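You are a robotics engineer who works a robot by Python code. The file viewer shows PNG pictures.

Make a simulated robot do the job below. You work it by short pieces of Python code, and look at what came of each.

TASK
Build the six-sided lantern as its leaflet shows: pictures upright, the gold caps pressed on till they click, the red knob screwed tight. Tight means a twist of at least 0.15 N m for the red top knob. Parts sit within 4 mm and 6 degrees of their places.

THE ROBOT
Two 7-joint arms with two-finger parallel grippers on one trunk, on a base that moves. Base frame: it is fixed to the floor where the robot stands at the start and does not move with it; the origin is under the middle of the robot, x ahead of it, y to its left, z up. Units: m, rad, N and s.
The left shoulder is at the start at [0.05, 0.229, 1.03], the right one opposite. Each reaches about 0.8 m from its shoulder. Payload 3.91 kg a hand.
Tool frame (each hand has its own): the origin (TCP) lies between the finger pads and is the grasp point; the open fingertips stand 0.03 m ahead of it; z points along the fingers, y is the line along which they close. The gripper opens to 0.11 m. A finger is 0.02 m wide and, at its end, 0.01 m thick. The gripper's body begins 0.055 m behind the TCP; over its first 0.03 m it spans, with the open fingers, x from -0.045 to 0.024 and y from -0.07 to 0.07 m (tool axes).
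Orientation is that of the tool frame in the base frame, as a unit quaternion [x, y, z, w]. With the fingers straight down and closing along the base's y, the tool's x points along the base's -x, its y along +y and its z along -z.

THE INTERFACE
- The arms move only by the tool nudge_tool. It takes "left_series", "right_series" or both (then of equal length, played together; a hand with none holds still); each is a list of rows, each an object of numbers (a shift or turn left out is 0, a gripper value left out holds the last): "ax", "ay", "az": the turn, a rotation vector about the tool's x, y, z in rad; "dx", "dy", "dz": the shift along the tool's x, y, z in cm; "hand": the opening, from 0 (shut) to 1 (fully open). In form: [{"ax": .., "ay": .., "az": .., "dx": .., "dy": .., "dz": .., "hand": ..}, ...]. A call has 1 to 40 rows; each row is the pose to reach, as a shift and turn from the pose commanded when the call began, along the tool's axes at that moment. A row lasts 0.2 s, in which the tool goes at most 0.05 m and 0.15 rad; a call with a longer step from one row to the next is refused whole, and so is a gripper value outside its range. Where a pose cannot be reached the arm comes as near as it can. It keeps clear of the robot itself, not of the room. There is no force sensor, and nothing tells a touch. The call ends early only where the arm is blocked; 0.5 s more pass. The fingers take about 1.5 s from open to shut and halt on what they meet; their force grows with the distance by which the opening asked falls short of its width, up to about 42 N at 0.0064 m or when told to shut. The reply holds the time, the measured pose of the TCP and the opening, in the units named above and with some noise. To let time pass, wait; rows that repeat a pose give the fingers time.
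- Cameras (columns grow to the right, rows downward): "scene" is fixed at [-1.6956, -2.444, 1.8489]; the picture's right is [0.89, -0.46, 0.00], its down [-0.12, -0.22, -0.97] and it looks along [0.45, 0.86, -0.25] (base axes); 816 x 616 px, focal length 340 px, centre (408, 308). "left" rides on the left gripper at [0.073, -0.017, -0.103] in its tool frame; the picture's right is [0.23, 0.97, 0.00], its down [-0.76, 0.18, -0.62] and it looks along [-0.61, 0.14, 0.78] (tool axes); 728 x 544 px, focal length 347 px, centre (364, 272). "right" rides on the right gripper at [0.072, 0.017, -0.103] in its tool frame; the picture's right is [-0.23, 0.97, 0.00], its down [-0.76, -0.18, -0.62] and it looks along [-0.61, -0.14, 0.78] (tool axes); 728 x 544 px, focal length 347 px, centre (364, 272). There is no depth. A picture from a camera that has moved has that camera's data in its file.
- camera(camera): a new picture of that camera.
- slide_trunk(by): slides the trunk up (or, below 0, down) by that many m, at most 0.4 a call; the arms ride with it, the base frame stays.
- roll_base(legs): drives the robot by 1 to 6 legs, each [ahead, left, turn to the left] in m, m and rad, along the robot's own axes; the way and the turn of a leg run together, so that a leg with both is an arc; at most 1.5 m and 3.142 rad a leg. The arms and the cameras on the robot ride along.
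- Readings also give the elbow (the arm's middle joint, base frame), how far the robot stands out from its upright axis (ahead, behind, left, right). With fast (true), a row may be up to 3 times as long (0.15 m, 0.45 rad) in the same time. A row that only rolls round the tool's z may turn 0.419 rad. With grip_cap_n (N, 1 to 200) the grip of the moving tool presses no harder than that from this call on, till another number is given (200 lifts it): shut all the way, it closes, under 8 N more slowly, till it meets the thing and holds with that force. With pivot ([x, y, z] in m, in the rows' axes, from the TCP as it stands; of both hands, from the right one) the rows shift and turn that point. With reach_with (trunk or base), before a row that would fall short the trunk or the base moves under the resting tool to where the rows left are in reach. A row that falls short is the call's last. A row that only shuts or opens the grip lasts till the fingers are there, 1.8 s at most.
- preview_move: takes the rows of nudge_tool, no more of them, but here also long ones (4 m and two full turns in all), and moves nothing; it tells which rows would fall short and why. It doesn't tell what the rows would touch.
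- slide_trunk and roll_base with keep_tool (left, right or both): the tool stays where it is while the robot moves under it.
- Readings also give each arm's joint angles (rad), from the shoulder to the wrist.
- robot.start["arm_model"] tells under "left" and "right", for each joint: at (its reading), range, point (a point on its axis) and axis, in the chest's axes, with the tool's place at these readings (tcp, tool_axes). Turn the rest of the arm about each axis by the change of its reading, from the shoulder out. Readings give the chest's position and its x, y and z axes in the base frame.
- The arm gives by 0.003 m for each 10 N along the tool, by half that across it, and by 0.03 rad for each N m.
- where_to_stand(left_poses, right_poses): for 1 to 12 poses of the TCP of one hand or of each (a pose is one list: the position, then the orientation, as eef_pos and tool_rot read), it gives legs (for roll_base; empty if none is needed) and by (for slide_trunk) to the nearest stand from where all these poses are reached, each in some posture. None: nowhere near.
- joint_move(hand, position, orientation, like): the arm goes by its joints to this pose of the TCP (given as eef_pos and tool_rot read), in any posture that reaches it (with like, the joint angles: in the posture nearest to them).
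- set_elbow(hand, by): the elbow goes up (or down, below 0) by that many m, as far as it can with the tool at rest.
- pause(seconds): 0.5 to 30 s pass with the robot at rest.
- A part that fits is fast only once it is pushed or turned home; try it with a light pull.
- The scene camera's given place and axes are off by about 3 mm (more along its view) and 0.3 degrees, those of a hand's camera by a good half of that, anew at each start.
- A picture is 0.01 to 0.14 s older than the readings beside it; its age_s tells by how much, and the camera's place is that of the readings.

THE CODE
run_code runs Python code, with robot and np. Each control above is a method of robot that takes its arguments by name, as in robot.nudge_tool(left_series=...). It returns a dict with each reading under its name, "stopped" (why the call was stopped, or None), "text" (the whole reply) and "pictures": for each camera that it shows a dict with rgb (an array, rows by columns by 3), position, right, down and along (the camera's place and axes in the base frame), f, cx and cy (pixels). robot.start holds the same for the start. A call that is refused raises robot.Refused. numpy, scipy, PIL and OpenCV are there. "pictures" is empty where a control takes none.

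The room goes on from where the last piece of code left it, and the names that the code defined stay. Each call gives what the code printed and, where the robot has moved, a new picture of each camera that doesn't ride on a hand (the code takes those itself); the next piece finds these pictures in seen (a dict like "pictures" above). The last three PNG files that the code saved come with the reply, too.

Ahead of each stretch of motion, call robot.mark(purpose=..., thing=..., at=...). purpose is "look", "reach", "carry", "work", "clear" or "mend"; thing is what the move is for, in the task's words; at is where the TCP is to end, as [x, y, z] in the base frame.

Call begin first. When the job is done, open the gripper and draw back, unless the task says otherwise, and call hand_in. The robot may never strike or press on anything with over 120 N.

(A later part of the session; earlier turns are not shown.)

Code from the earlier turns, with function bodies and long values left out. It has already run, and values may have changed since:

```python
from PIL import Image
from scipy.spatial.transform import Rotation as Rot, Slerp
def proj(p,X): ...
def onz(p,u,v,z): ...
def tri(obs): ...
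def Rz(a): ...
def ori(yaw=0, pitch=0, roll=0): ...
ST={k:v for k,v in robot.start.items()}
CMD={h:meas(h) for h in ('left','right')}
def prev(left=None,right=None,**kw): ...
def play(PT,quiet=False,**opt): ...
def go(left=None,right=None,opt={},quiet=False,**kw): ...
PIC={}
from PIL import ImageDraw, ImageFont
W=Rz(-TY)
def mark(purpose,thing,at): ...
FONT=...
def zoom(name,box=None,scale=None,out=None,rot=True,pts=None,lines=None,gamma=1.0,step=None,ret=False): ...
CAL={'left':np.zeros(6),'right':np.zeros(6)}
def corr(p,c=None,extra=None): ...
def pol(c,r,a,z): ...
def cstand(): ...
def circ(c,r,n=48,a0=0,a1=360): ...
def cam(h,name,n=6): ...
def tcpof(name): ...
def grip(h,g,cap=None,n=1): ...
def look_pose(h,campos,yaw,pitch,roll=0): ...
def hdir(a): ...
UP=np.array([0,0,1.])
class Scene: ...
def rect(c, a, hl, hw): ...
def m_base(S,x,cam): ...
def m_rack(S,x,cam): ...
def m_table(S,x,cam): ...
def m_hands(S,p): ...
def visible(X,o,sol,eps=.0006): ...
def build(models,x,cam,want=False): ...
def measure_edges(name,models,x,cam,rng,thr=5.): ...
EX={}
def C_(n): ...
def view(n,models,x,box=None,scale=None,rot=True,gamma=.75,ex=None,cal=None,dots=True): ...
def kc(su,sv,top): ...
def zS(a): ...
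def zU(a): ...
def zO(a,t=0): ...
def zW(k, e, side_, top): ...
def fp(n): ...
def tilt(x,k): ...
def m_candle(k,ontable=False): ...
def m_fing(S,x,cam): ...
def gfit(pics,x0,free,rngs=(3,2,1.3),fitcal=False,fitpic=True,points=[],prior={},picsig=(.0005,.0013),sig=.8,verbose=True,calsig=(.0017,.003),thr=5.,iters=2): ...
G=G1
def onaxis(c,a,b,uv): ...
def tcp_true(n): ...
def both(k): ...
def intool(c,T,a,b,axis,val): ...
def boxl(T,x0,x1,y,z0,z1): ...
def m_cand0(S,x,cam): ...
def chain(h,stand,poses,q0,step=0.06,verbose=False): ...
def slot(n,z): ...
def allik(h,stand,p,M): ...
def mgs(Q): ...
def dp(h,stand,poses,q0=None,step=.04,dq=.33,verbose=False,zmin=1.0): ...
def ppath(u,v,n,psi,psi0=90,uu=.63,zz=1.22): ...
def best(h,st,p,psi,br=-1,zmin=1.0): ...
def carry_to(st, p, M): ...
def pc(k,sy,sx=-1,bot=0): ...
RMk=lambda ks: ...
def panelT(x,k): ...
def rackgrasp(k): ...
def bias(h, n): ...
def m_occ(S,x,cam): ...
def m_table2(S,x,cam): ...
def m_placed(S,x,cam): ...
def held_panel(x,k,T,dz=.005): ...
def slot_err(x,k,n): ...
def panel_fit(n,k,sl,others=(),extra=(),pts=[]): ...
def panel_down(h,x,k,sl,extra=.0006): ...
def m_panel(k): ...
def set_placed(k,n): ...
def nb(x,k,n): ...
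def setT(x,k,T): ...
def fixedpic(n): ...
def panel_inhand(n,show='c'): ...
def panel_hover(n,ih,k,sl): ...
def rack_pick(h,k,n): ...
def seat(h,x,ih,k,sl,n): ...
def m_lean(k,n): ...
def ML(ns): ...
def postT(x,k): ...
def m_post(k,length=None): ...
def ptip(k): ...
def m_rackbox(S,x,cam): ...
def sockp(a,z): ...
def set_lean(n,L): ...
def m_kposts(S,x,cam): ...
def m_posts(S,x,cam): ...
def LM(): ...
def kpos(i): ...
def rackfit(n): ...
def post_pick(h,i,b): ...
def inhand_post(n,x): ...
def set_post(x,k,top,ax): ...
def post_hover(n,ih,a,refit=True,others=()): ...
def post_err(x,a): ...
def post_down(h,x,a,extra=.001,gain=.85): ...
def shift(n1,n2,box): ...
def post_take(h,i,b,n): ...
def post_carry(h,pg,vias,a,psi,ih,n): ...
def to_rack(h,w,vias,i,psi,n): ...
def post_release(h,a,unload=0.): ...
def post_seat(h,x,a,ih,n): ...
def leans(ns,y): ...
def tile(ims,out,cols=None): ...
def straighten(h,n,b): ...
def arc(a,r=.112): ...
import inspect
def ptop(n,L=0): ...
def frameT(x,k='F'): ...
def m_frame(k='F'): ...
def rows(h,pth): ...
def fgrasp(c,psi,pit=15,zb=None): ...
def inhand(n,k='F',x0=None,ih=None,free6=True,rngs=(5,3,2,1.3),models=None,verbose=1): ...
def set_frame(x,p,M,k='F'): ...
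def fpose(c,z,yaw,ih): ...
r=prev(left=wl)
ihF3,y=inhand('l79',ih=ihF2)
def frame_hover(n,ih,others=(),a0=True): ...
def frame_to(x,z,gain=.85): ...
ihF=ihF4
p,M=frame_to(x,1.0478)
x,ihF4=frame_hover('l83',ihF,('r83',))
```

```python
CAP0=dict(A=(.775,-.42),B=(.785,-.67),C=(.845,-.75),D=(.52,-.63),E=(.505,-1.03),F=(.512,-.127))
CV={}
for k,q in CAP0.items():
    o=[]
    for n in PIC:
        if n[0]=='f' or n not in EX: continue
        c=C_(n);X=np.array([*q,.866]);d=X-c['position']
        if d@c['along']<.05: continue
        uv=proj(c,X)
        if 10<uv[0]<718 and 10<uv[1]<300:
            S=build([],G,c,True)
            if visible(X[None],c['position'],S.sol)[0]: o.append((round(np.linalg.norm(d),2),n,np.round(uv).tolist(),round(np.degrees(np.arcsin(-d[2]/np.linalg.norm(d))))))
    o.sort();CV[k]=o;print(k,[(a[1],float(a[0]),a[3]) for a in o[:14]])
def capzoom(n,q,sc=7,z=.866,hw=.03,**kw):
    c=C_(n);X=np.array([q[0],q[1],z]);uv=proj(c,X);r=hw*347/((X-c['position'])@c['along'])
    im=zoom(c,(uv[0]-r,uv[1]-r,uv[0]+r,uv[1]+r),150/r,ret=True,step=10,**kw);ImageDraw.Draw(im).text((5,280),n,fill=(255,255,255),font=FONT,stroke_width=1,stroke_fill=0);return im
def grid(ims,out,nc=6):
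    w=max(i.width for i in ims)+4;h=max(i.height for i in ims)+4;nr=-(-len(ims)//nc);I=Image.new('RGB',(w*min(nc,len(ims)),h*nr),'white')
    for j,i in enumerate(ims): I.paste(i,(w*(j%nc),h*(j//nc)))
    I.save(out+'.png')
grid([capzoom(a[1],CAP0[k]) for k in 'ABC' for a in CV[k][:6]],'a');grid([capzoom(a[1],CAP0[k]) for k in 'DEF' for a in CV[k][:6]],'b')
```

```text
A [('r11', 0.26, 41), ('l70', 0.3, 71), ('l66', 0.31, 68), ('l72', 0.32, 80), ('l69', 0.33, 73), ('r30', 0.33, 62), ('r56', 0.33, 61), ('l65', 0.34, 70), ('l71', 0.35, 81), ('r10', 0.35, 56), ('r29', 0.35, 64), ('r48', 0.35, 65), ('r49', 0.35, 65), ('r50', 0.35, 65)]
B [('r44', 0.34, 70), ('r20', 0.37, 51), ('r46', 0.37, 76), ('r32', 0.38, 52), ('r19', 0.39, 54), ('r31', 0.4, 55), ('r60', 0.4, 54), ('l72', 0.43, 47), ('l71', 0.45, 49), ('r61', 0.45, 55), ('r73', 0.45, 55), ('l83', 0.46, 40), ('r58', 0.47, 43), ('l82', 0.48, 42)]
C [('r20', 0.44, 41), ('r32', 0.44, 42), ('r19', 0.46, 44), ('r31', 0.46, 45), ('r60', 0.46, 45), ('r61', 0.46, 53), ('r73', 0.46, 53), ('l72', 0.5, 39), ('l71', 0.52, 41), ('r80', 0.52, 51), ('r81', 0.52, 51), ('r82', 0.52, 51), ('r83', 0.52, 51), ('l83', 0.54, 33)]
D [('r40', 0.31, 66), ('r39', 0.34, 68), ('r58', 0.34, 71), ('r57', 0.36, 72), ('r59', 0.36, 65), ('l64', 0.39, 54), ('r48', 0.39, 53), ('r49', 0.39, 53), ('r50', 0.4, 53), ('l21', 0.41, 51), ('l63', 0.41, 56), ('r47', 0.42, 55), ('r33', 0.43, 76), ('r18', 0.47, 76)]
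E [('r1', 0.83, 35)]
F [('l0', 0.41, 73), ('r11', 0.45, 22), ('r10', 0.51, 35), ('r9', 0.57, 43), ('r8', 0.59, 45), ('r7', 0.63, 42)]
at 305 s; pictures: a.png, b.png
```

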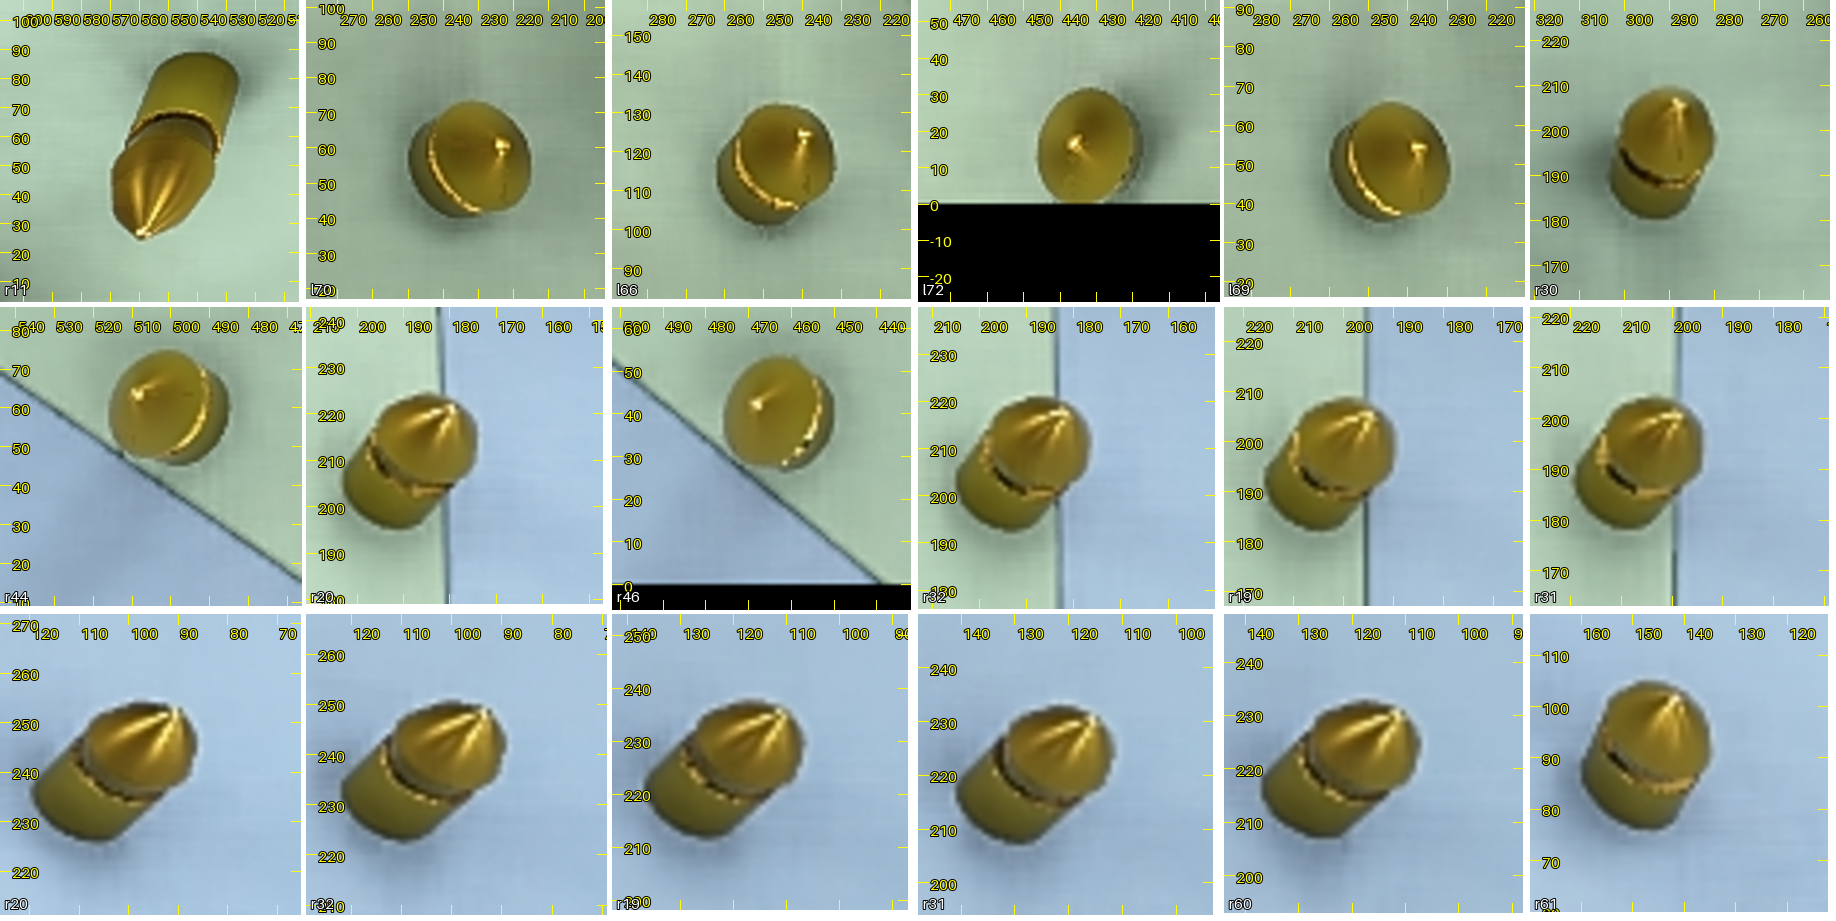

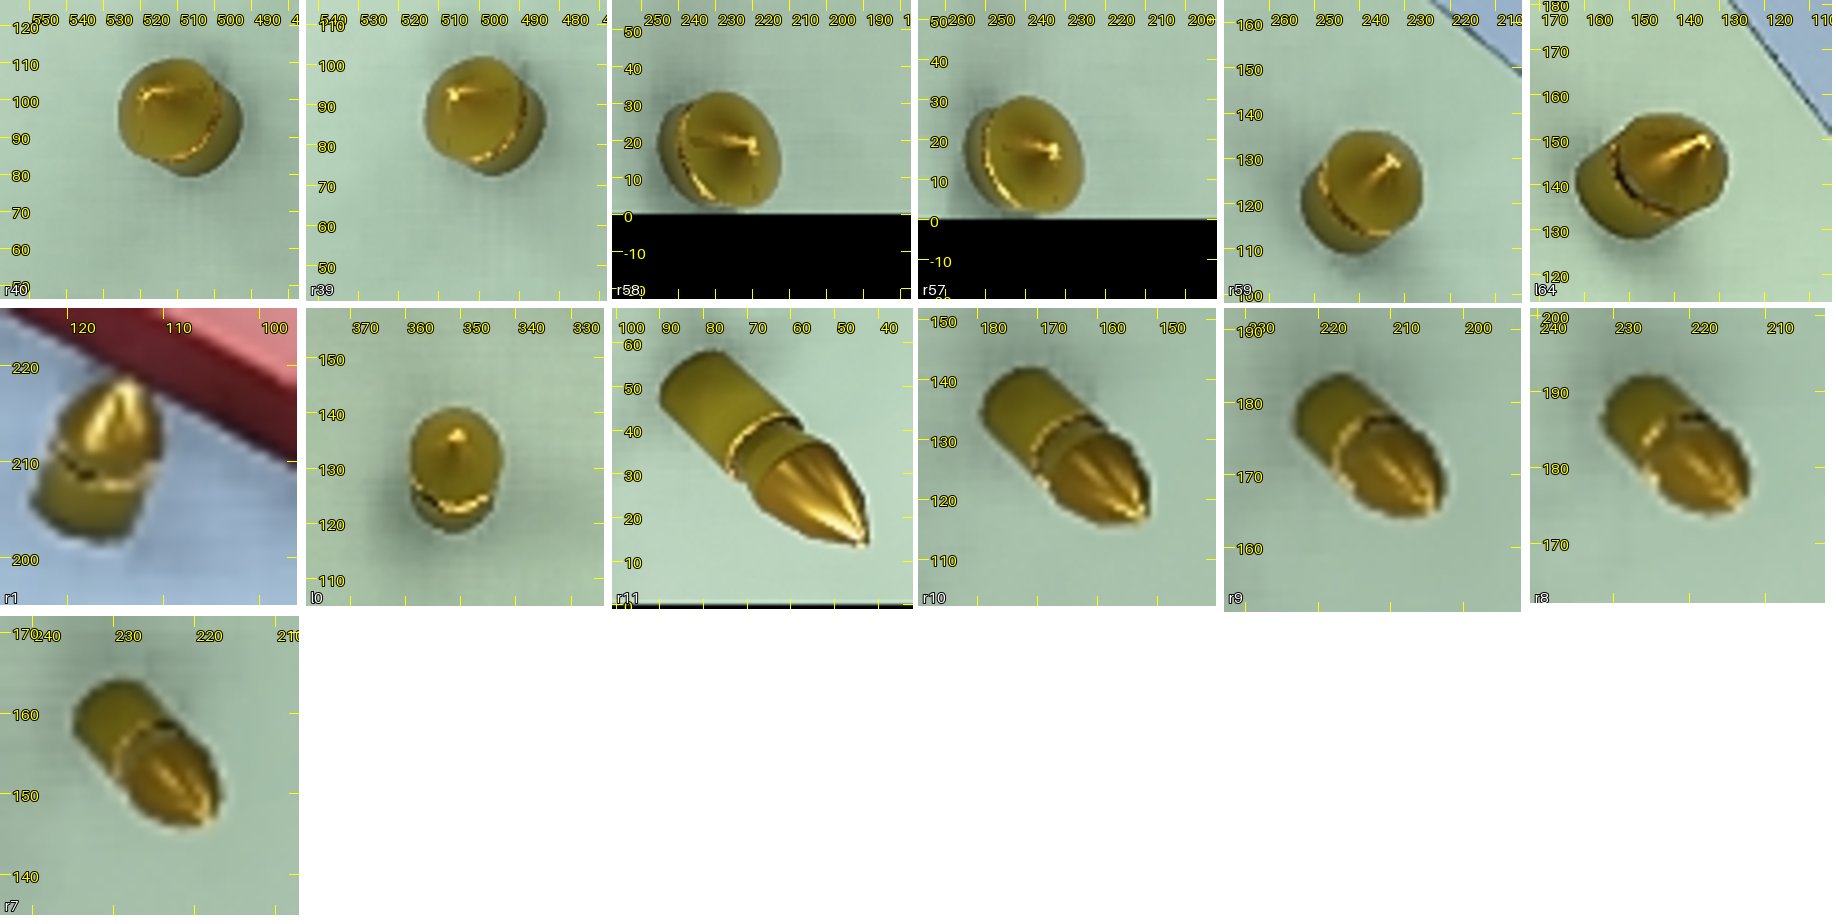

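```python
from scipy.spatial import ConvexHull
_A=np.linspace(0,2*np.pi,48,endpoint=False);_C,_S=np.cos(_A),np.sin(_A)
def sil(T,parts,cam,N=40,zc=None):
    zs=[z for p in parts for r,z in p];zc=(min(zs)+max(zs))/2 if zc is None else zc
    c=proj(cam,T[0]+T[1][:,2]*zc);an=np.linspace(0,2*np.pi,N,endpoint=False)+.013;d=np.stack([np.cos(an),np.sin(an)],1)
    best=np.full(N,-1.);out=np.zeros((N,3))
    for p in parts:
        X=np.vstack([np.stack([r*_C,r*_S,z+0*_C],1) for r,z in p])@T[1].T+T[0];U=proj(cam,X)-c;h=ConvexHull(U).vertices;h2=np.roll(h,-1)
        a=U[h];e=U[h2]-a;den=d[:,None,0]*e[None,:,1]-d[:,None,1]*e[None,:,0];den=np.where(np.abs(den)<1e-12,1e-12,den)
        t=(a[None,:,0]*e[None,:,1]-a[None,:,1]*e[None,:,0])/den;s=(a[None,:,0]*d[:,None,1]-a[None,:,1]*d[:,None,0])/den
        t=np.where((s>=-1e-9)&(s<=1+1e-9),t,-1);k=t.argmax(1);i=np.arange(N);tt=t[i,k];ss=s[i,k]
        dp_=(X-cam['position'])@cam['along'];w0=(1-ss)/dp_[h[k]];w1=ss/dp_[h2[k]]
        Y=(X[h[k]]*w0[:,None]+X[h2[k]]*w1[:,None])/(w0+w1)[:,None];m=tt>best;out[m]=Y[m];best[m]=tt[m]
    return out
def objT(x,k): return np.array([x[k+'u'],x[k+'v'],x[k+'z']]),tilt(x,k)
def capparts(x): return [[(x['gr'],0),(x['gr'],x['gh'])],[(x['gr1'],x['gh']+.001),(x['gr2'],x['gz2']),(x['gr3'],x['gz3']),(.0006,x['gz4'])]]
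def m_cap(k,N=40):
    def f(S,x,cam):
        T=objT(x,k)
        if (T[0]-cam['position'])@cam['along']<.04: S.curve(T[0]+np.zeros((N,3)),'cap');return
        S.curve(sil(T,capparts(x),cam,N),'cap')
    return f
G.update(gr=.009,gh=.016,gr1=.007,gr2=.010,gz2=.023,gr3=.007,gz3=.030,gz4=.037)
for k,q in CAP0.items(): G.update({'g%su'%k:q[0],'g%sv'%k:q[1],'g%sz'%k:G['zt']})
# seeds by the tips
for k,obs in dict(A=[('r11',559,27),('l70',228,60),('r30',290.5,206.5)],B=[('r44',510.5,64),('r20',183,221.5),('r46',472,42.5)],C=[('r20',93,252.5),('r61',143.5,102)],D=[('r40',524,102),('r58',224.5,18.5),('l64',136.5,150)],F=[('l0',350.5,136),('r11',44,14),('r10',154,117.5)]).items():
    X,e=tri([(C_(n),u,v) for n,u,v in obs]);print(k,X,e);G['g%su'%k],G['g%sv'%k]=X[:2]
print(onz(C_('r1'),114.5,218.5,.888))
```

```text
A [ 0.7728 -0.4169  0.8817] [array([-0.4,  1.5]), array([-3.1, -2.3]), array([-2.5, -0.6])]
B [ 0.7811 -0.6618  0.8849] [array([-0.7,  0.7]), array([-3.4, -1.4]), array([-2.5,  2. ])]
C [ 0.8443 -0.7434  0.8817] [array([ 0. , -0.7]), array([-0.3,  0.6])]
D [ 0.5169 -0.6222  0.8833] [array([-5.8,  1.2]), array([-3.4, -0.5]), array([-2.9, -1.5])]
F [ 0.5111 -0.1268  0.8834] [array([-0.2, -0.1]), array([1. , 0.5]), array([-0.6, -0.4])]
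[ 0.5088 -1.0185  0.888 ]
at 305 s; pictures: none, as the robot has not moved
```

```python
use=dict(A=['r11','l70','l66','r30','r10'],B=['r44','r20','r46','r32','l83','r73'],C=['r20','r32','r60','r73','r83','l72'],D=['r40','r39','r58','r59','l64','r83'],F=['l0','r11','r10','r9'],E=['r1'])
pics={}
for k,ns in use.items():
    for n in ns: pics.setdefault(n,[]).append(m_cap('g'+k))
y=dict(G);y['gEu'],y['gEv']=.5088,-1.0185;y['gz4']=.034;y['gz3']=.028;y['gz2']=.021;y['gh']=.015
pos=['g%s%s'%(k,s) for k in use for s in 'uv']
y,_,_=gfit(pics,y,pos,rngs=(6,4,3),fitpic=False,verbose=1)
y,_,_=gfit(pics,y,pos+['gr','gh','gr2','gz2','gr3','gz3','gz4'],rngs=(2.5,1.5,1.2),fitpic=False,verbose=1,prior=dict(gh=(.015,.002),gz3=(.028,.0003)))
def capview(n,k,x,hw=.03,parts=None,ex=None):
    c=corr(PIC[n],CAL[PIC[n]['hand']],(ex or EX).get(n));T=objT(x,k);X=T[0]+[0,0,.016];uv=proj(c,X);r=hw*347/((X-c['position'])@c['along']);s=sil(T,parts or capparts(x),c,60)
    im=zoom(c,(uv[0]-r,uv[1]-r,uv[0]+r,uv[1]+r),150/r,ret=True,step=1000,lines=[np.vstack([s,s[:1]])]);ImageDraw.Draw(im).text((5,280),n,fill=(255,255,255),font=FONT,stroke_width=1,stroke_fill=0);return im
grid([capview(n,'g'+k,y) for k in use for n in use[k][:4]],'a')
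```

```text
gAu=0.7719(0.1) gAv=-0.4180(0.1) gBu=0.7826(0.1) gBv=-0.6625(0.1) gCu=0.8430(0.1) gCv=-0.7449(0.1) gDu=0.5175(0.1) gDv=-0.6227(0.1) gFu=0.5104(0.1) gFv=-0.1271(0.2) gEu=0.5093(0.4) gEv=-1.0231(0.7)
r11(80, 0.5)  l70(40, 0.74)  l66(40, 0.37)  r30(38, 0.49)  r10(79, 0.49)  r44(40, 0.57)  r20(79, 0.48)  r46(40, 0.95)  r32(80, 0.37)  l83(40, 0.26)  r73(80, 0.63)  r60(40, 0.37)  r83(80, 0.62)  l72(40, 0.25)  r40(40, 0.63)  r39(40, 0.39)  r58(32, 0.9)  r59(40, 0.37)  l64(40, 0.39)  l0(40, 0.5)  r9(40, 0.5)  r1(39, 0.34)
gAu=0.7719(0.1) gAv=-0.4181(0.1) gBu=0.7828(0.1) gBv=-0.6625(0.1) gCu=0.8432(0.1) gCv=-0.7448(0.1) gDu=0.5174(0.1) gDv=-0.6229(0.1) gFu=0.5105(0.1) gFv=-0.1268(0.2) gEu=0.5095(0.4) gEv=-1.0235(0.8) gr=0.0089(0.0) gh=0.0144(0.6) gr2=0.0093(0.1) gz2=0.0206(0.2) gr3=0.0066(0.2) gz3=0.0278(0.3) gz4=0.0340(0.3)
r11(75, 0.58)  l70(40, 0.28)  l66(40, 0.15)  r30(40, 0.28)  r10(79, 0.17)  r44(34, 0.84)  r20(80, 0.2)  r46(40, 0.09)  r32(80, 0.08)  l83(40, 0.18)  r73(80, 0.69)  r60(40, 0.12)  r83(78, 0.47)  l72(40, 0.17)  r40(40, 0.18)  r39(40, 0.2)  r58(32, 0.07)  r59(40, 0.45)  l64(40, 0.43)  l0(40, 0.17)  r9(40, 0.3)  r1(40, 0.17)
at 305 s; pictures: a.png
```

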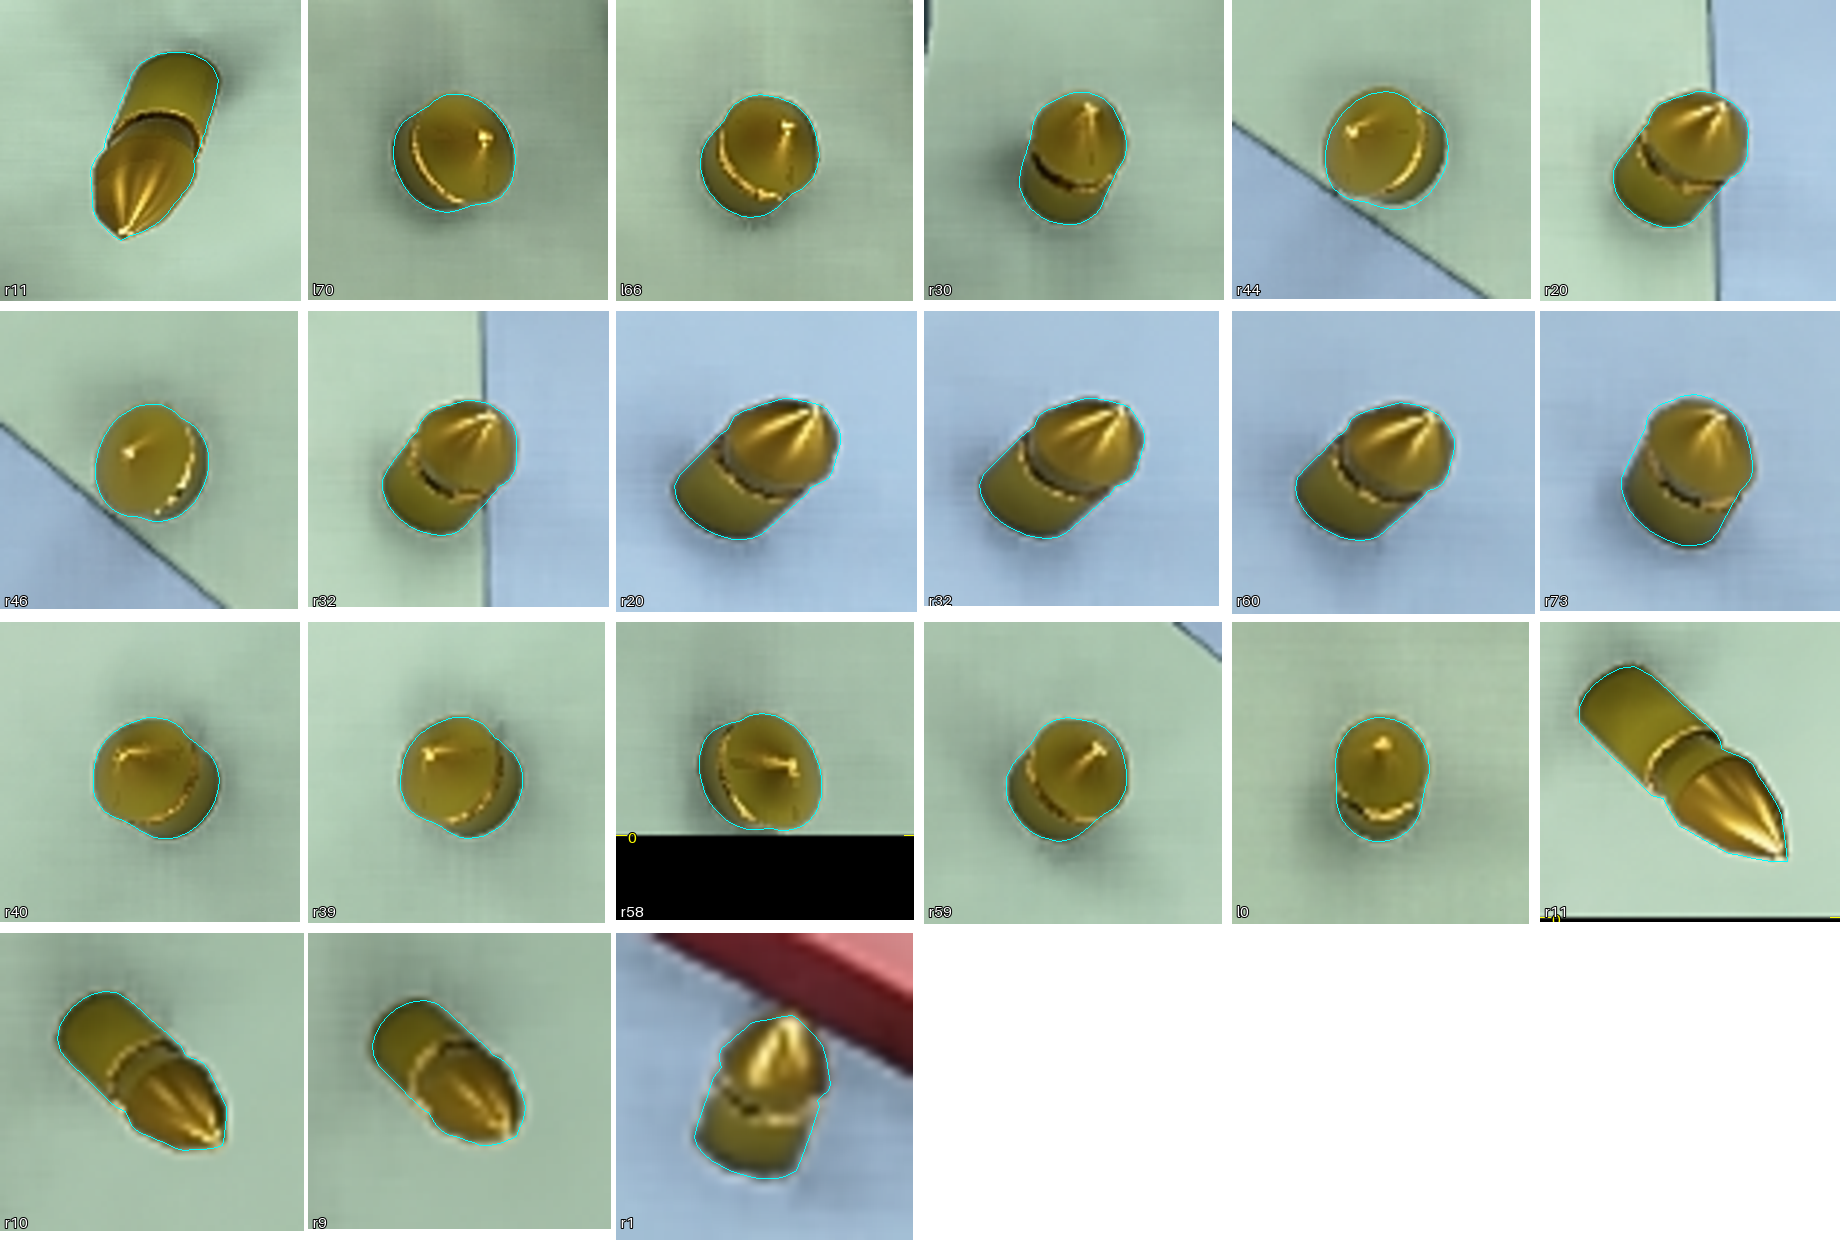

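```python
G.update({k:y[k] for k in y if k[0]=='g' and k!='gap'})
G.update({k:x[k] for k in ['Fu','Fv','Fy']},Fz=1.048,Fa=0.,Fb=0.)
ZF=1.048+G['ft']
def cap_pose(c,zb,psi,pit):
    M=ori(psi,pit);th=np.radians(pit);hc=.014;ht=.0035+.008*np.sin(th)
    return np.array([c[0],c[1],zb+hc])-M[:,2]*(.03-(hc-ht)/np.cos(th)),M
def gq(k): return np.array([G['g%su'%k],G['g%sv'%k]])
st=cstand();print(st)
for k,h,psi,pit,a,ps2 in[('F','left',-20,0,150,-30),('D','right',50,0,210,30),('E','right',0,0,270,60),('C','right',20,12,90,60),('A','right',100,25,30,100),('B','right',45,0,330,90)]:
    print(k,best(h,st,*cap_pose(gq(k),G['zt'],psi,pit)),'\n  ',best(h,st,*cap_pose(sockp(a,0),ZF,ps2,pit)))
ims=[]
for n in PIC:
    if n[0]=='f': continue
    c=C_(n);X=np.array([.53,-1.03,.866]);d=X-c['position']
    if d@c['along']<.05: continue
    uv=proj(c,X)
    if 10<uv[0]<718 and 10<uv[1]<330: print(n,np.round(uv),round(np.linalg.norm(d),2))
zoom(C_('r1'),(20,130,220,290),6,out='a',gamma=.8)
```

```text
(np.float64(0.23368150067861393), np.float64(-0.5583780943416305), np.float64(0.03283945436713203), np.float64(1.2759))
F (0.52, array([-0.51,  0.99,  0.19,  1.99,  0.95, -1.45, -0.09]), array([ 0.22, -0.07,  1.12])) 
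   (0.19, array([ 1.28,  0.74, -1.24,  2.32,  1.5 , -1.81,  1.01]), array([ 0.52, -0.13,  1.21]))
D (0.46, array([ 1.36,  0.39, -2.1 ,  2.06,  1.08, -1.15,  0.96]), array([ 0.57, -0.89,  1.21])) 
   (0.52, array([ 1.73,  0.12, -1.68,  1.92,  1.69, -1.43,  1.26]), array([ 0.59, -0.8 ,  1.32]))
E (0.59, array([-0.56,  1.02,  0.27,  1.92,  1.01, -1.41,  0.16]), array([ 0.22, -1.05,  1.13])) 
   (0.65, array([ 1.82,  0.24, -1.82,  1.8 ,  1.77, -1.34,  0.46]), array([ 0.58, -0.84,  1.35]))
C (0.83, array([ 1.2 ,  0.43, -1.59,  0.97,  1.33, -1.04,  0.25]), array([ 0.55, -0.9 ,  1.17])) 
   (0.25, array([ 1.6 , -0.15, -1.59,  1.45,  1.5 , -1.37,  0.56]), array([ 0.59, -0.72,  1.29]))
A (-1, None, None) 
   (0.48, array([ 1.57,  0.08, -1.6 ,  1.32,  1.8 , -1.16, -0.55]), array([ 0.59, -0.79,  1.27]))
B (0.67, array([ 1.2 ,  0.27, -1.59,  1.02,  1.32, -1.28,  0.  ]), array([ 0.57, -0.85,  1.16])) 
   (0.48, array([ 1.64,  0.08, -1.64,  1.38,  1.65, -1.52, -0.27]), array([ 0.59, -0.79,  1.3 ]))
r1 [125. 218.] 0.84
r2 [141. 167.] 0.93
l39 [174. 283.] 0.92
l41 [174. 283.] 0.93
l42 [175. 283.] 0.93
l43 [175. 283.] 0.93
l44 [140. 268.] 0.91
l46 [141. 268.] 0.91
l47 [140. 267.] 0.91
l48 [140. 267.] 0.91
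l49 [140. 267.] 0.91
l50 [140. 267.] 0.91
l51 [140. 268.] 0.91
l55 [139. 267.] 0.91
l59 [140. 268.] 0.91
l60 [140. 268.] 0.91
at 305 s; pictures: a.png
```

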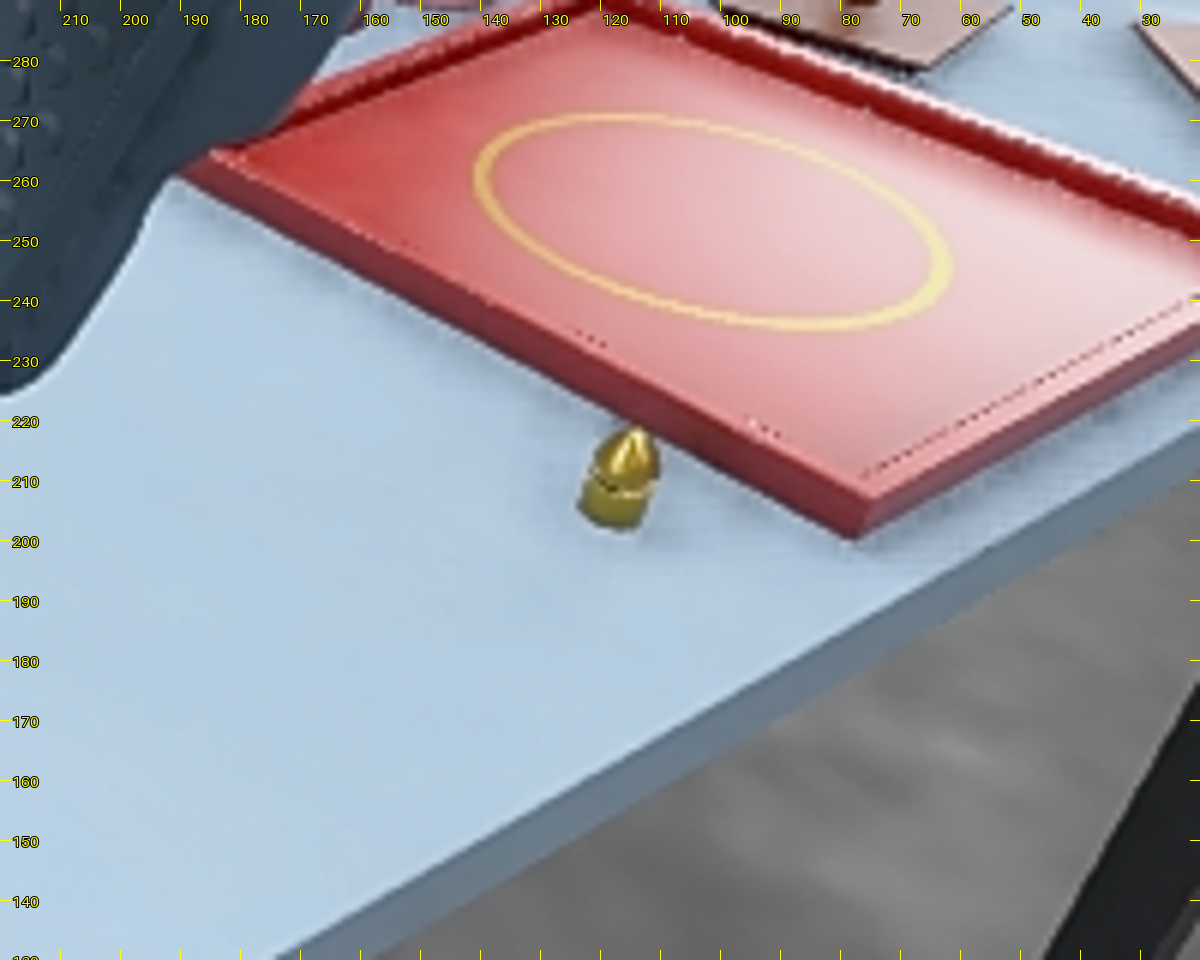

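```python
p=CMD['left'][0];mark('clear','top frame',p+[0,0,.05]);grip('left',0.2)
pF,MF=cap_pose(gq('F'),G['zt'],-20,0);pD,MD=cap_pose(gq('D'),G['zt'],50,0)
mark('reach','gold cap',pF)
wl=[(p+[0,0,.015],None,0.2,.01),(p+[-.004,0,.05],None,0.2,.02),([.52,-.36,1.15],ori(-10,8),.36),([.505,-.24,1.09],ori(-20,0)),(pF+[0,0,.085],MF),(pF+[0,0,.028],MF,None,.025)]
wr=[([.53,-.72,1.09],ori(62,10),.36),(pD+[-.003,-.005,.085],MD),(pD+[0,0,.028],MD,None,.025)]
r=prev(left=wl,right=wr);assert 'every row' in r['text']
go(left=wl,right=wr);both(84);print(W@ST['left_elbow'],W@ST['right_elbow'],ST['chest position'])
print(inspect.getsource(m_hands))
tile([zoom('l84',(150,0,600,340),2,ret=True,gamma=.75),zoom('r84',(150,0,600,340),2,ret=True,gamma=.75)],'a')
```

```text
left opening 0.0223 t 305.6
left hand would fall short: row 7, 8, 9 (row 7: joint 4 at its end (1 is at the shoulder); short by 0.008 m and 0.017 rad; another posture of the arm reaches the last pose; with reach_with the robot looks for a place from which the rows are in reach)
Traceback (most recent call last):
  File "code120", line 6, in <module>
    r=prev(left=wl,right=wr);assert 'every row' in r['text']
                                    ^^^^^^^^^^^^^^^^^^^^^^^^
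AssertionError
at 306 s; pictures: scene
```

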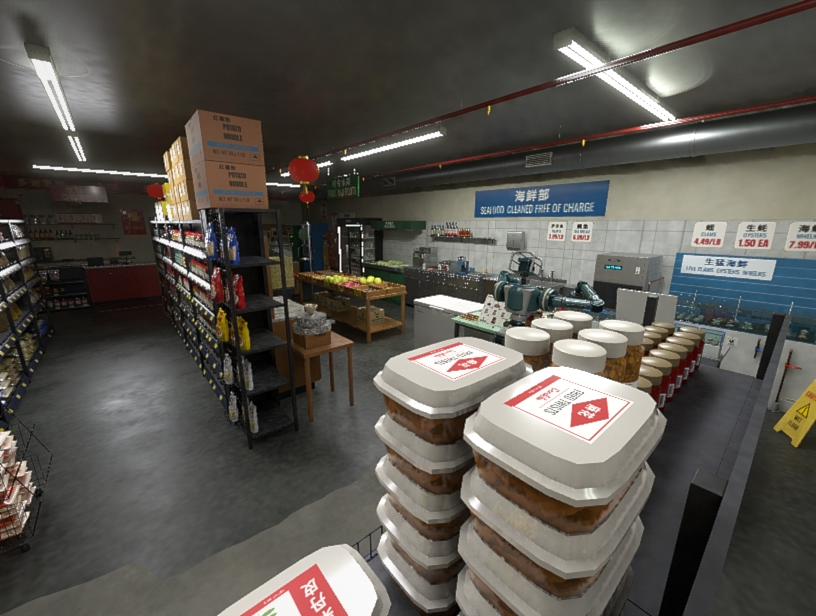

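```python
wl=[(p+[0,0,.015],None,0.2,.01),(p+[-.004,0,.05],None,0.2,.02),([.565,-.37,1.15],ori(-10,0),.36),([.535,-.24,1.09],ori(-20,0)),(pF+[0,0,.085],MF),(pF+[0,0,.028],MF,None,.025)]
r=prev(left=wl,right=wr);assert 'every row' in r['text']
go(left=wl,right=wr);both(84);print(W@ST['left_elbow'],W@ST['right_elbow'],ST['chest position'])
tile([zoom('l84',(150,0,600,340),2,ret=True,gamma=.75),zoom('r84',(150,0,600,340),2,ret=True,gamma=.75)],'a')
```

```text
every row is in reach
left pos [ 0.5112 -0.1283  0.913 ] err mm [ 0.7 -1.5  0.6] rot err deg [ 0.11 -0.03  0.12] open 0.0392 q [ 1.65  1.62 -2.28  2.05  1.24 -1.02  0.17]
right pos [ 0.5193 -0.623   0.9122] err mm [ 1.8 -0.1 -0.2] rot err deg [0.11 0.04 0.18] open 0.0397 q [ 1.06  0.51 -1.7   2.1   0.99 -1.48  0.78]
[ 0.2833 -0.0194  1.2646] [ 0.525  -0.9177  1.136 ] [0.352, -0.4919, 1.279]
at 310 s; pictures: scene, a.png
```

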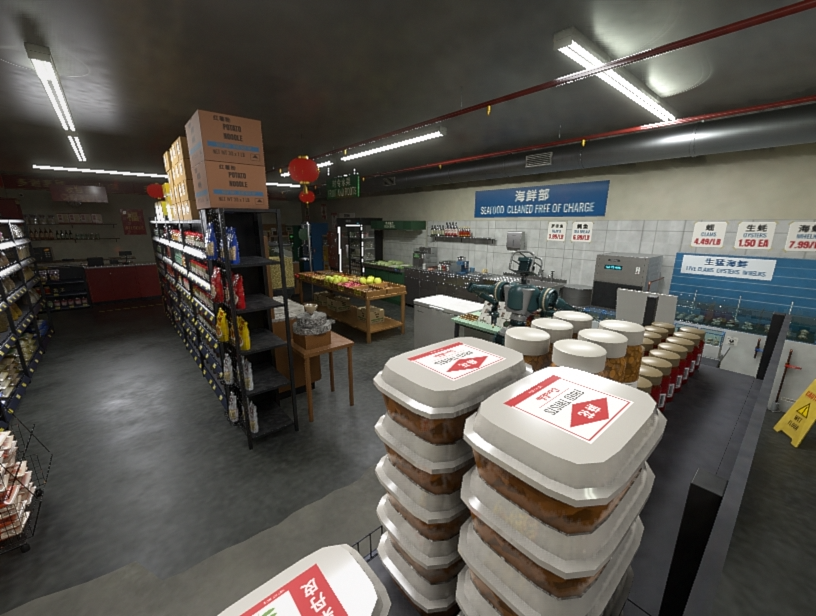

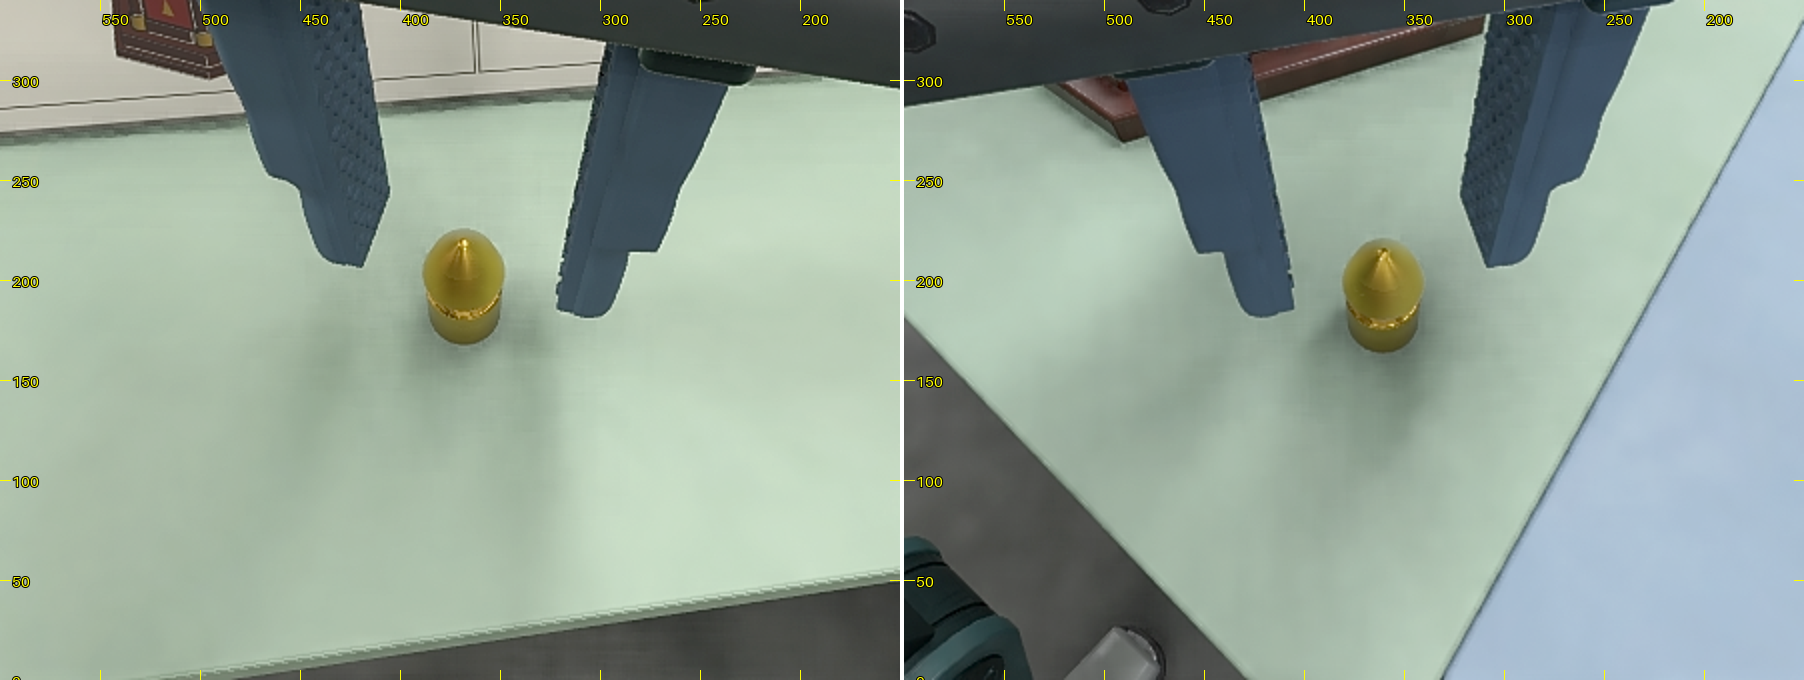

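```python
def cap_look(n,k):
    EX.pop(n,None)
    y,_,_=gfit({n:[m_cap('g'+k,60)]},G,['g%su'%k,'g%sv'%k],rngs=(7,4,2,1.3),fitpic=False,verbose=1)
    c=np.array([y['g%su'%k],y['g%sv'%k]]);b=PIC[n]['tcp'][0]-PIC[n]['cmd'][0]
    print(k,'seen - known mm',np.round((c-gq(k))*1e3,2),'read - cmd',np.round(b*1e3,2));return c,b,y
cF,bF,yF=cap_look('l84','F');cD,bD,yD=cap_look('r84','D')
y=dict(yF);y.update(gDu=cD[0],gDv=cD[1])
y,_,_=gfit({'l84':[m_cap('gF',80)],'r84':[m_cap('gD',80)]},y,['gFu','gFv','gDu','gDv','gr','gr2','gz2','gr3'],rngs=(2,1.3),fitpic=False)
grid([capview('l84','gF',y,.022),capview('r84','gD',y,.022)],'a')
```

```text
gFu=0.5119(0.1) gFv=-0.1270(0.1)
l84(60, 0.21)
F seen - known mm [ 1.34 -0.21] read - cmd [ 0.69 -1.35  0.43]
gDu=0.5179(0.1) gDv=-0.6243(0.1)
r84(59, 0.23)
D seen - known mm [ 0.47 -1.45] read - cmd [ 2.02 -0.02 -0.38]
gFu=0.5117(0.2) gFv=-0.1270(0.1) gDu=0.5178(0.1) gDv=-0.6244(0.1) gr=0.0089(0.1) gr2=0.0093(0.1) gz2=0.0208(0.5) gr3=0.0069(0.1)
l84(80, 0.07)  r84(79, 0.17)
at 310 s; pictures: a.png
```

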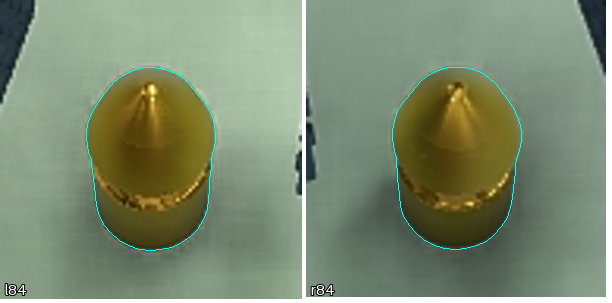

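```python
def cap_target(c,b,psi,pit):
    p,M=cap_pose(c,G['zt'],psi,pit);return p-b*[.9,.9,.5],M
tF=cap_target(cF,bF,-20,0);tD=cap_target(cD,bD,50,0)
go(left=[(tF[0]+[0,0,.018],tF[1],None,.01),(tF[0],None,None,.012)],right=[(tD[0]+[0,0,.018],tD[1],None,.01),(tD[0],None,None,.012)],ease=False)
both(85);cF,bF,yF=cap_look('l85','F');cD,bD,yD=cap_look('r85','D')
def cap_ih(n,c):
    t,M=PIC[n]['tcp'];q=M.T@(np.array([c[0],c[1],G['zt']])-t);print('cap foot in tool mm',np.round(q*1e3,2));assert abs(q[1])<.002 and abs(q[2])<.05;q[1]=0;ax=M.T@UP;ax[1]=0;return q,ax/np.linalg.norm(ax)
ihL=cap_ih('l85',cF);ihR=cap_ih('r85',cD)
play({h:[(CMD[h][0],CMD[h][1],0)] for h in('left','right')},grip_cap_n=200);both(86)
def held(n,ih,x=None,k='gH'):
    x=dict(x or G);t,M=tcp_true(n) if n in EX else PIC[n]['tcp'];set_post(x,k,t+M@ih[0],M@ih[1]);return x
grid([capview('l86','gH',held('l86',ihL),.025),capview('r86','gH',held('r86',ihR),.025)],'a')
```

```text
left pos [ 0.5116 -0.1252  0.8849] err mm [0.4 0.6 0.8] rot err deg [ 0.11 -0.03  0.12] open 0.0392 q [ 1.58  1.55 -2.33  1.98  1.22 -0.9   0.21]
right pos [ 0.519  -0.6236  0.8832] err mm [ 2.9  0.7 -1.3] rot err deg [0.   0.   0.09] open 0.0397 q [ 1.01  0.5  -1.74  2.05  0.93 -1.43  0.75]
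gFu=0.5111(0.1) gFv=-0.1264(0.1)
l85(58, 0.23)
F seen - known mm [0.55 0.34] read - cmd [0.46 0.62 0.12]
gDu=0.5182(0.1) gDv=-0.6235(0.1)
r85(56, 0.2)
D seen - known mm [ 0.7  -0.62] read - cmd [ 3.    0.69 -1.56]
cap foot in tool mm [ 0.12 -1.46 33.4 ]
cap foot in tool mm [ 0.52  0.78 32.13]
left pos [ 0.5114 -0.1251  0.885 ] err mm [0.1 0.6 0.9] rot err deg [ 0.11 -0.03  0.12] open 0.0171 q [ 1.58  1.55 -2.33  1.98  1.22 -0.9   0.21]
right pos [ 0.5189 -0.6237  0.8832] err mm [ 2.8  0.6 -1.3] rot err deg [0.   0.   0.09] open 0.0174 q [ 1.01  0.5  -1.74  2.05  0.93 -1.43  0.75]
at 312 s; pictures: scene, a.png
```

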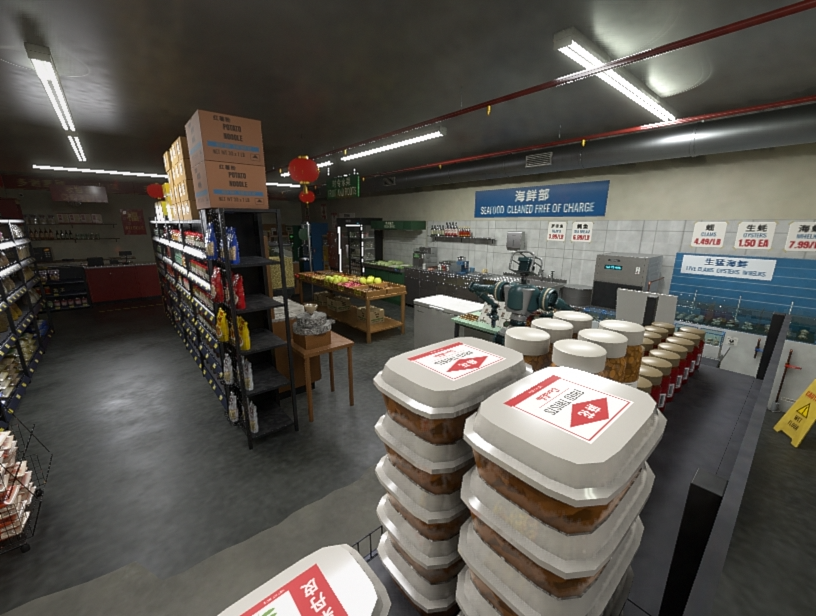

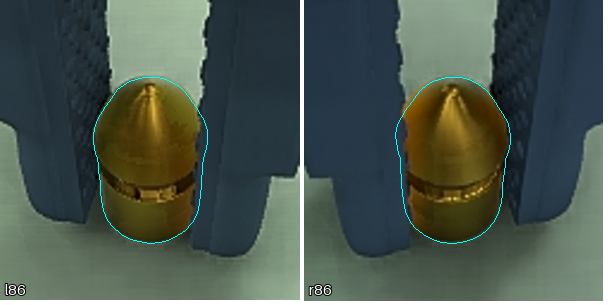

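```python
def cap_at(q,z,psi,ih):
    M=ori(psi,0);ax=M@ih[1];D=Rot.align_vectors([UP],[ax])[0].as_matrix();M=D@M
    return np.array([q[0],q[1],z])-M@ih[0],M
CAPS=[]
def m_capsolids(S,x,cam):
    if S.want:
        for a in range(30,360,60):
            q=sockp(a,0)
            if a in CAPS: S.solid(circ((q[0],q[1],0),.0105,10,0,324),ZF,ZF+.034)
            else: S.solid(circ((q[0],q[1],0),.0045,8,0,315),ZF-.002,ZF+.013)
def LM2(): return [m_base,m_rackbox,m_table2,m_placed,m_frame(),m_capsolids,m_posts]
def cap_hover(n,ih,a,rngs=(4,2.5,1.5,1.2),free=('Fu','Fv','Fy')):
    EX.pop(n,None);x=held(n,ih);S=Scene();S.want=True;S.solid(circ((0,0,0),.0105,10,0,324),-.001,.035,objT(x,'gH'));PIC[n]['occ']=S.sol
    pr=dict(Fu=(G['Fu'],.0005),Fv=(G['Fv'],.0005),Fy=(G['Fy'],.4),Fz=(G['Fz'],.001),Fa=(0,.01),Fb=(0,.01))
    x,_,ex=gfit({n:LM2()},G,list(free),prior=pr,rngs=rngs,verbose=2,picsig=(.0008,.002));EX.update(ex);PIC[n]['occ']=[]
    x=held(n,ih,x);T=frameT(x);tg=T[0]+T[1]@np.array([*pol((0,0),x['fR'],a,0)[:2],x['ft']]);T=objT(x,'gH')
    print('cap foot - boss top mm',np.round((T[0]-tg)*1e3,2),'lean',np.round(np.degrees(T[1][:2,2]),2),'| read-cmd',np.round((PIC[n]['tcp'][0]-PIC[n]['cmd'][0])*1e3,2))
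    x['d']=T[0]-tg;return x
def capshot(n,x,box=(290,110,440,260),sc=5):
    c=C_(n);s=sil(objT(x,'gH'),capparts(x),c,60)
    return [view(n,LM2()+[lambda S,x_,c_:None],x,box,sc),zoom(c,box,sc,ret=True,gamma=.75,lines=[np.vstack([s,s[:1]])])]
ph,Mh=cap_at(sockp(150,0),1.080,-30,ihL)
mark('carry','gold cap',ph-[0,0,.02])
pl=CMD['left'][0];pr_=CMD['right'][0]
wl=[(pl+[0,0,.05],None,None,.025),([.535,-.24,1.09],ori(-25,0)),([.552,-.37,1.135],Mh),(ph+[0,.006,.012],Mh,None,.02),(ph,Mh,None,.01)]
wr=[(pr_+[0,0,.05],None,None,.025),([.52,-.63,1.11],ori(45,0))]
r=prev(left=wl,right=wr);assert 'every row' in r['text']
go(left=wl,right=wr);both(87)
x=cap_hover('l87',ihL,150)
tile(capshot('l87',x),'a');tile([view('l87',LM2(),x,(0,0,728,380),1.3),zoom('r87',(0,0,728,380),1.3,ret=True)],'b')
```

```text
every row is in reach
left pos [ 0.546  -0.4248  1.1132] err mm [-0.7 -0.2 -0.2] rot err deg [-0.05  0.21 -0.14] open 0.0171 q [ 1.78  0.77 -1.69  2.31  1.7  -1.49  1.  ]
right pos [ 0.5214 -0.6301  1.11  ] err mm [ 1.4 -0.1  0. ] rot err deg [0.   0.   0.25] open 0.0174 q [ 1.44  0.51 -1.37  2.3   1.58 -1.75  0.98]
Fu=0.6199(0.2) Fv=-0.4666(0.2) Fy=-0.0338(142.6)
l87(501, 0.47)[-0.2, 0.6, -0.6, 0.9, 0.4, 1.4]
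cap foot - boss top mm [-0.06 -0.97 20.88] lean [ 0.22 -0.05] | read-cmd [-0.18 -0.44 -0.14]
at 315 s; pictures: scene, a.png, b.png
```

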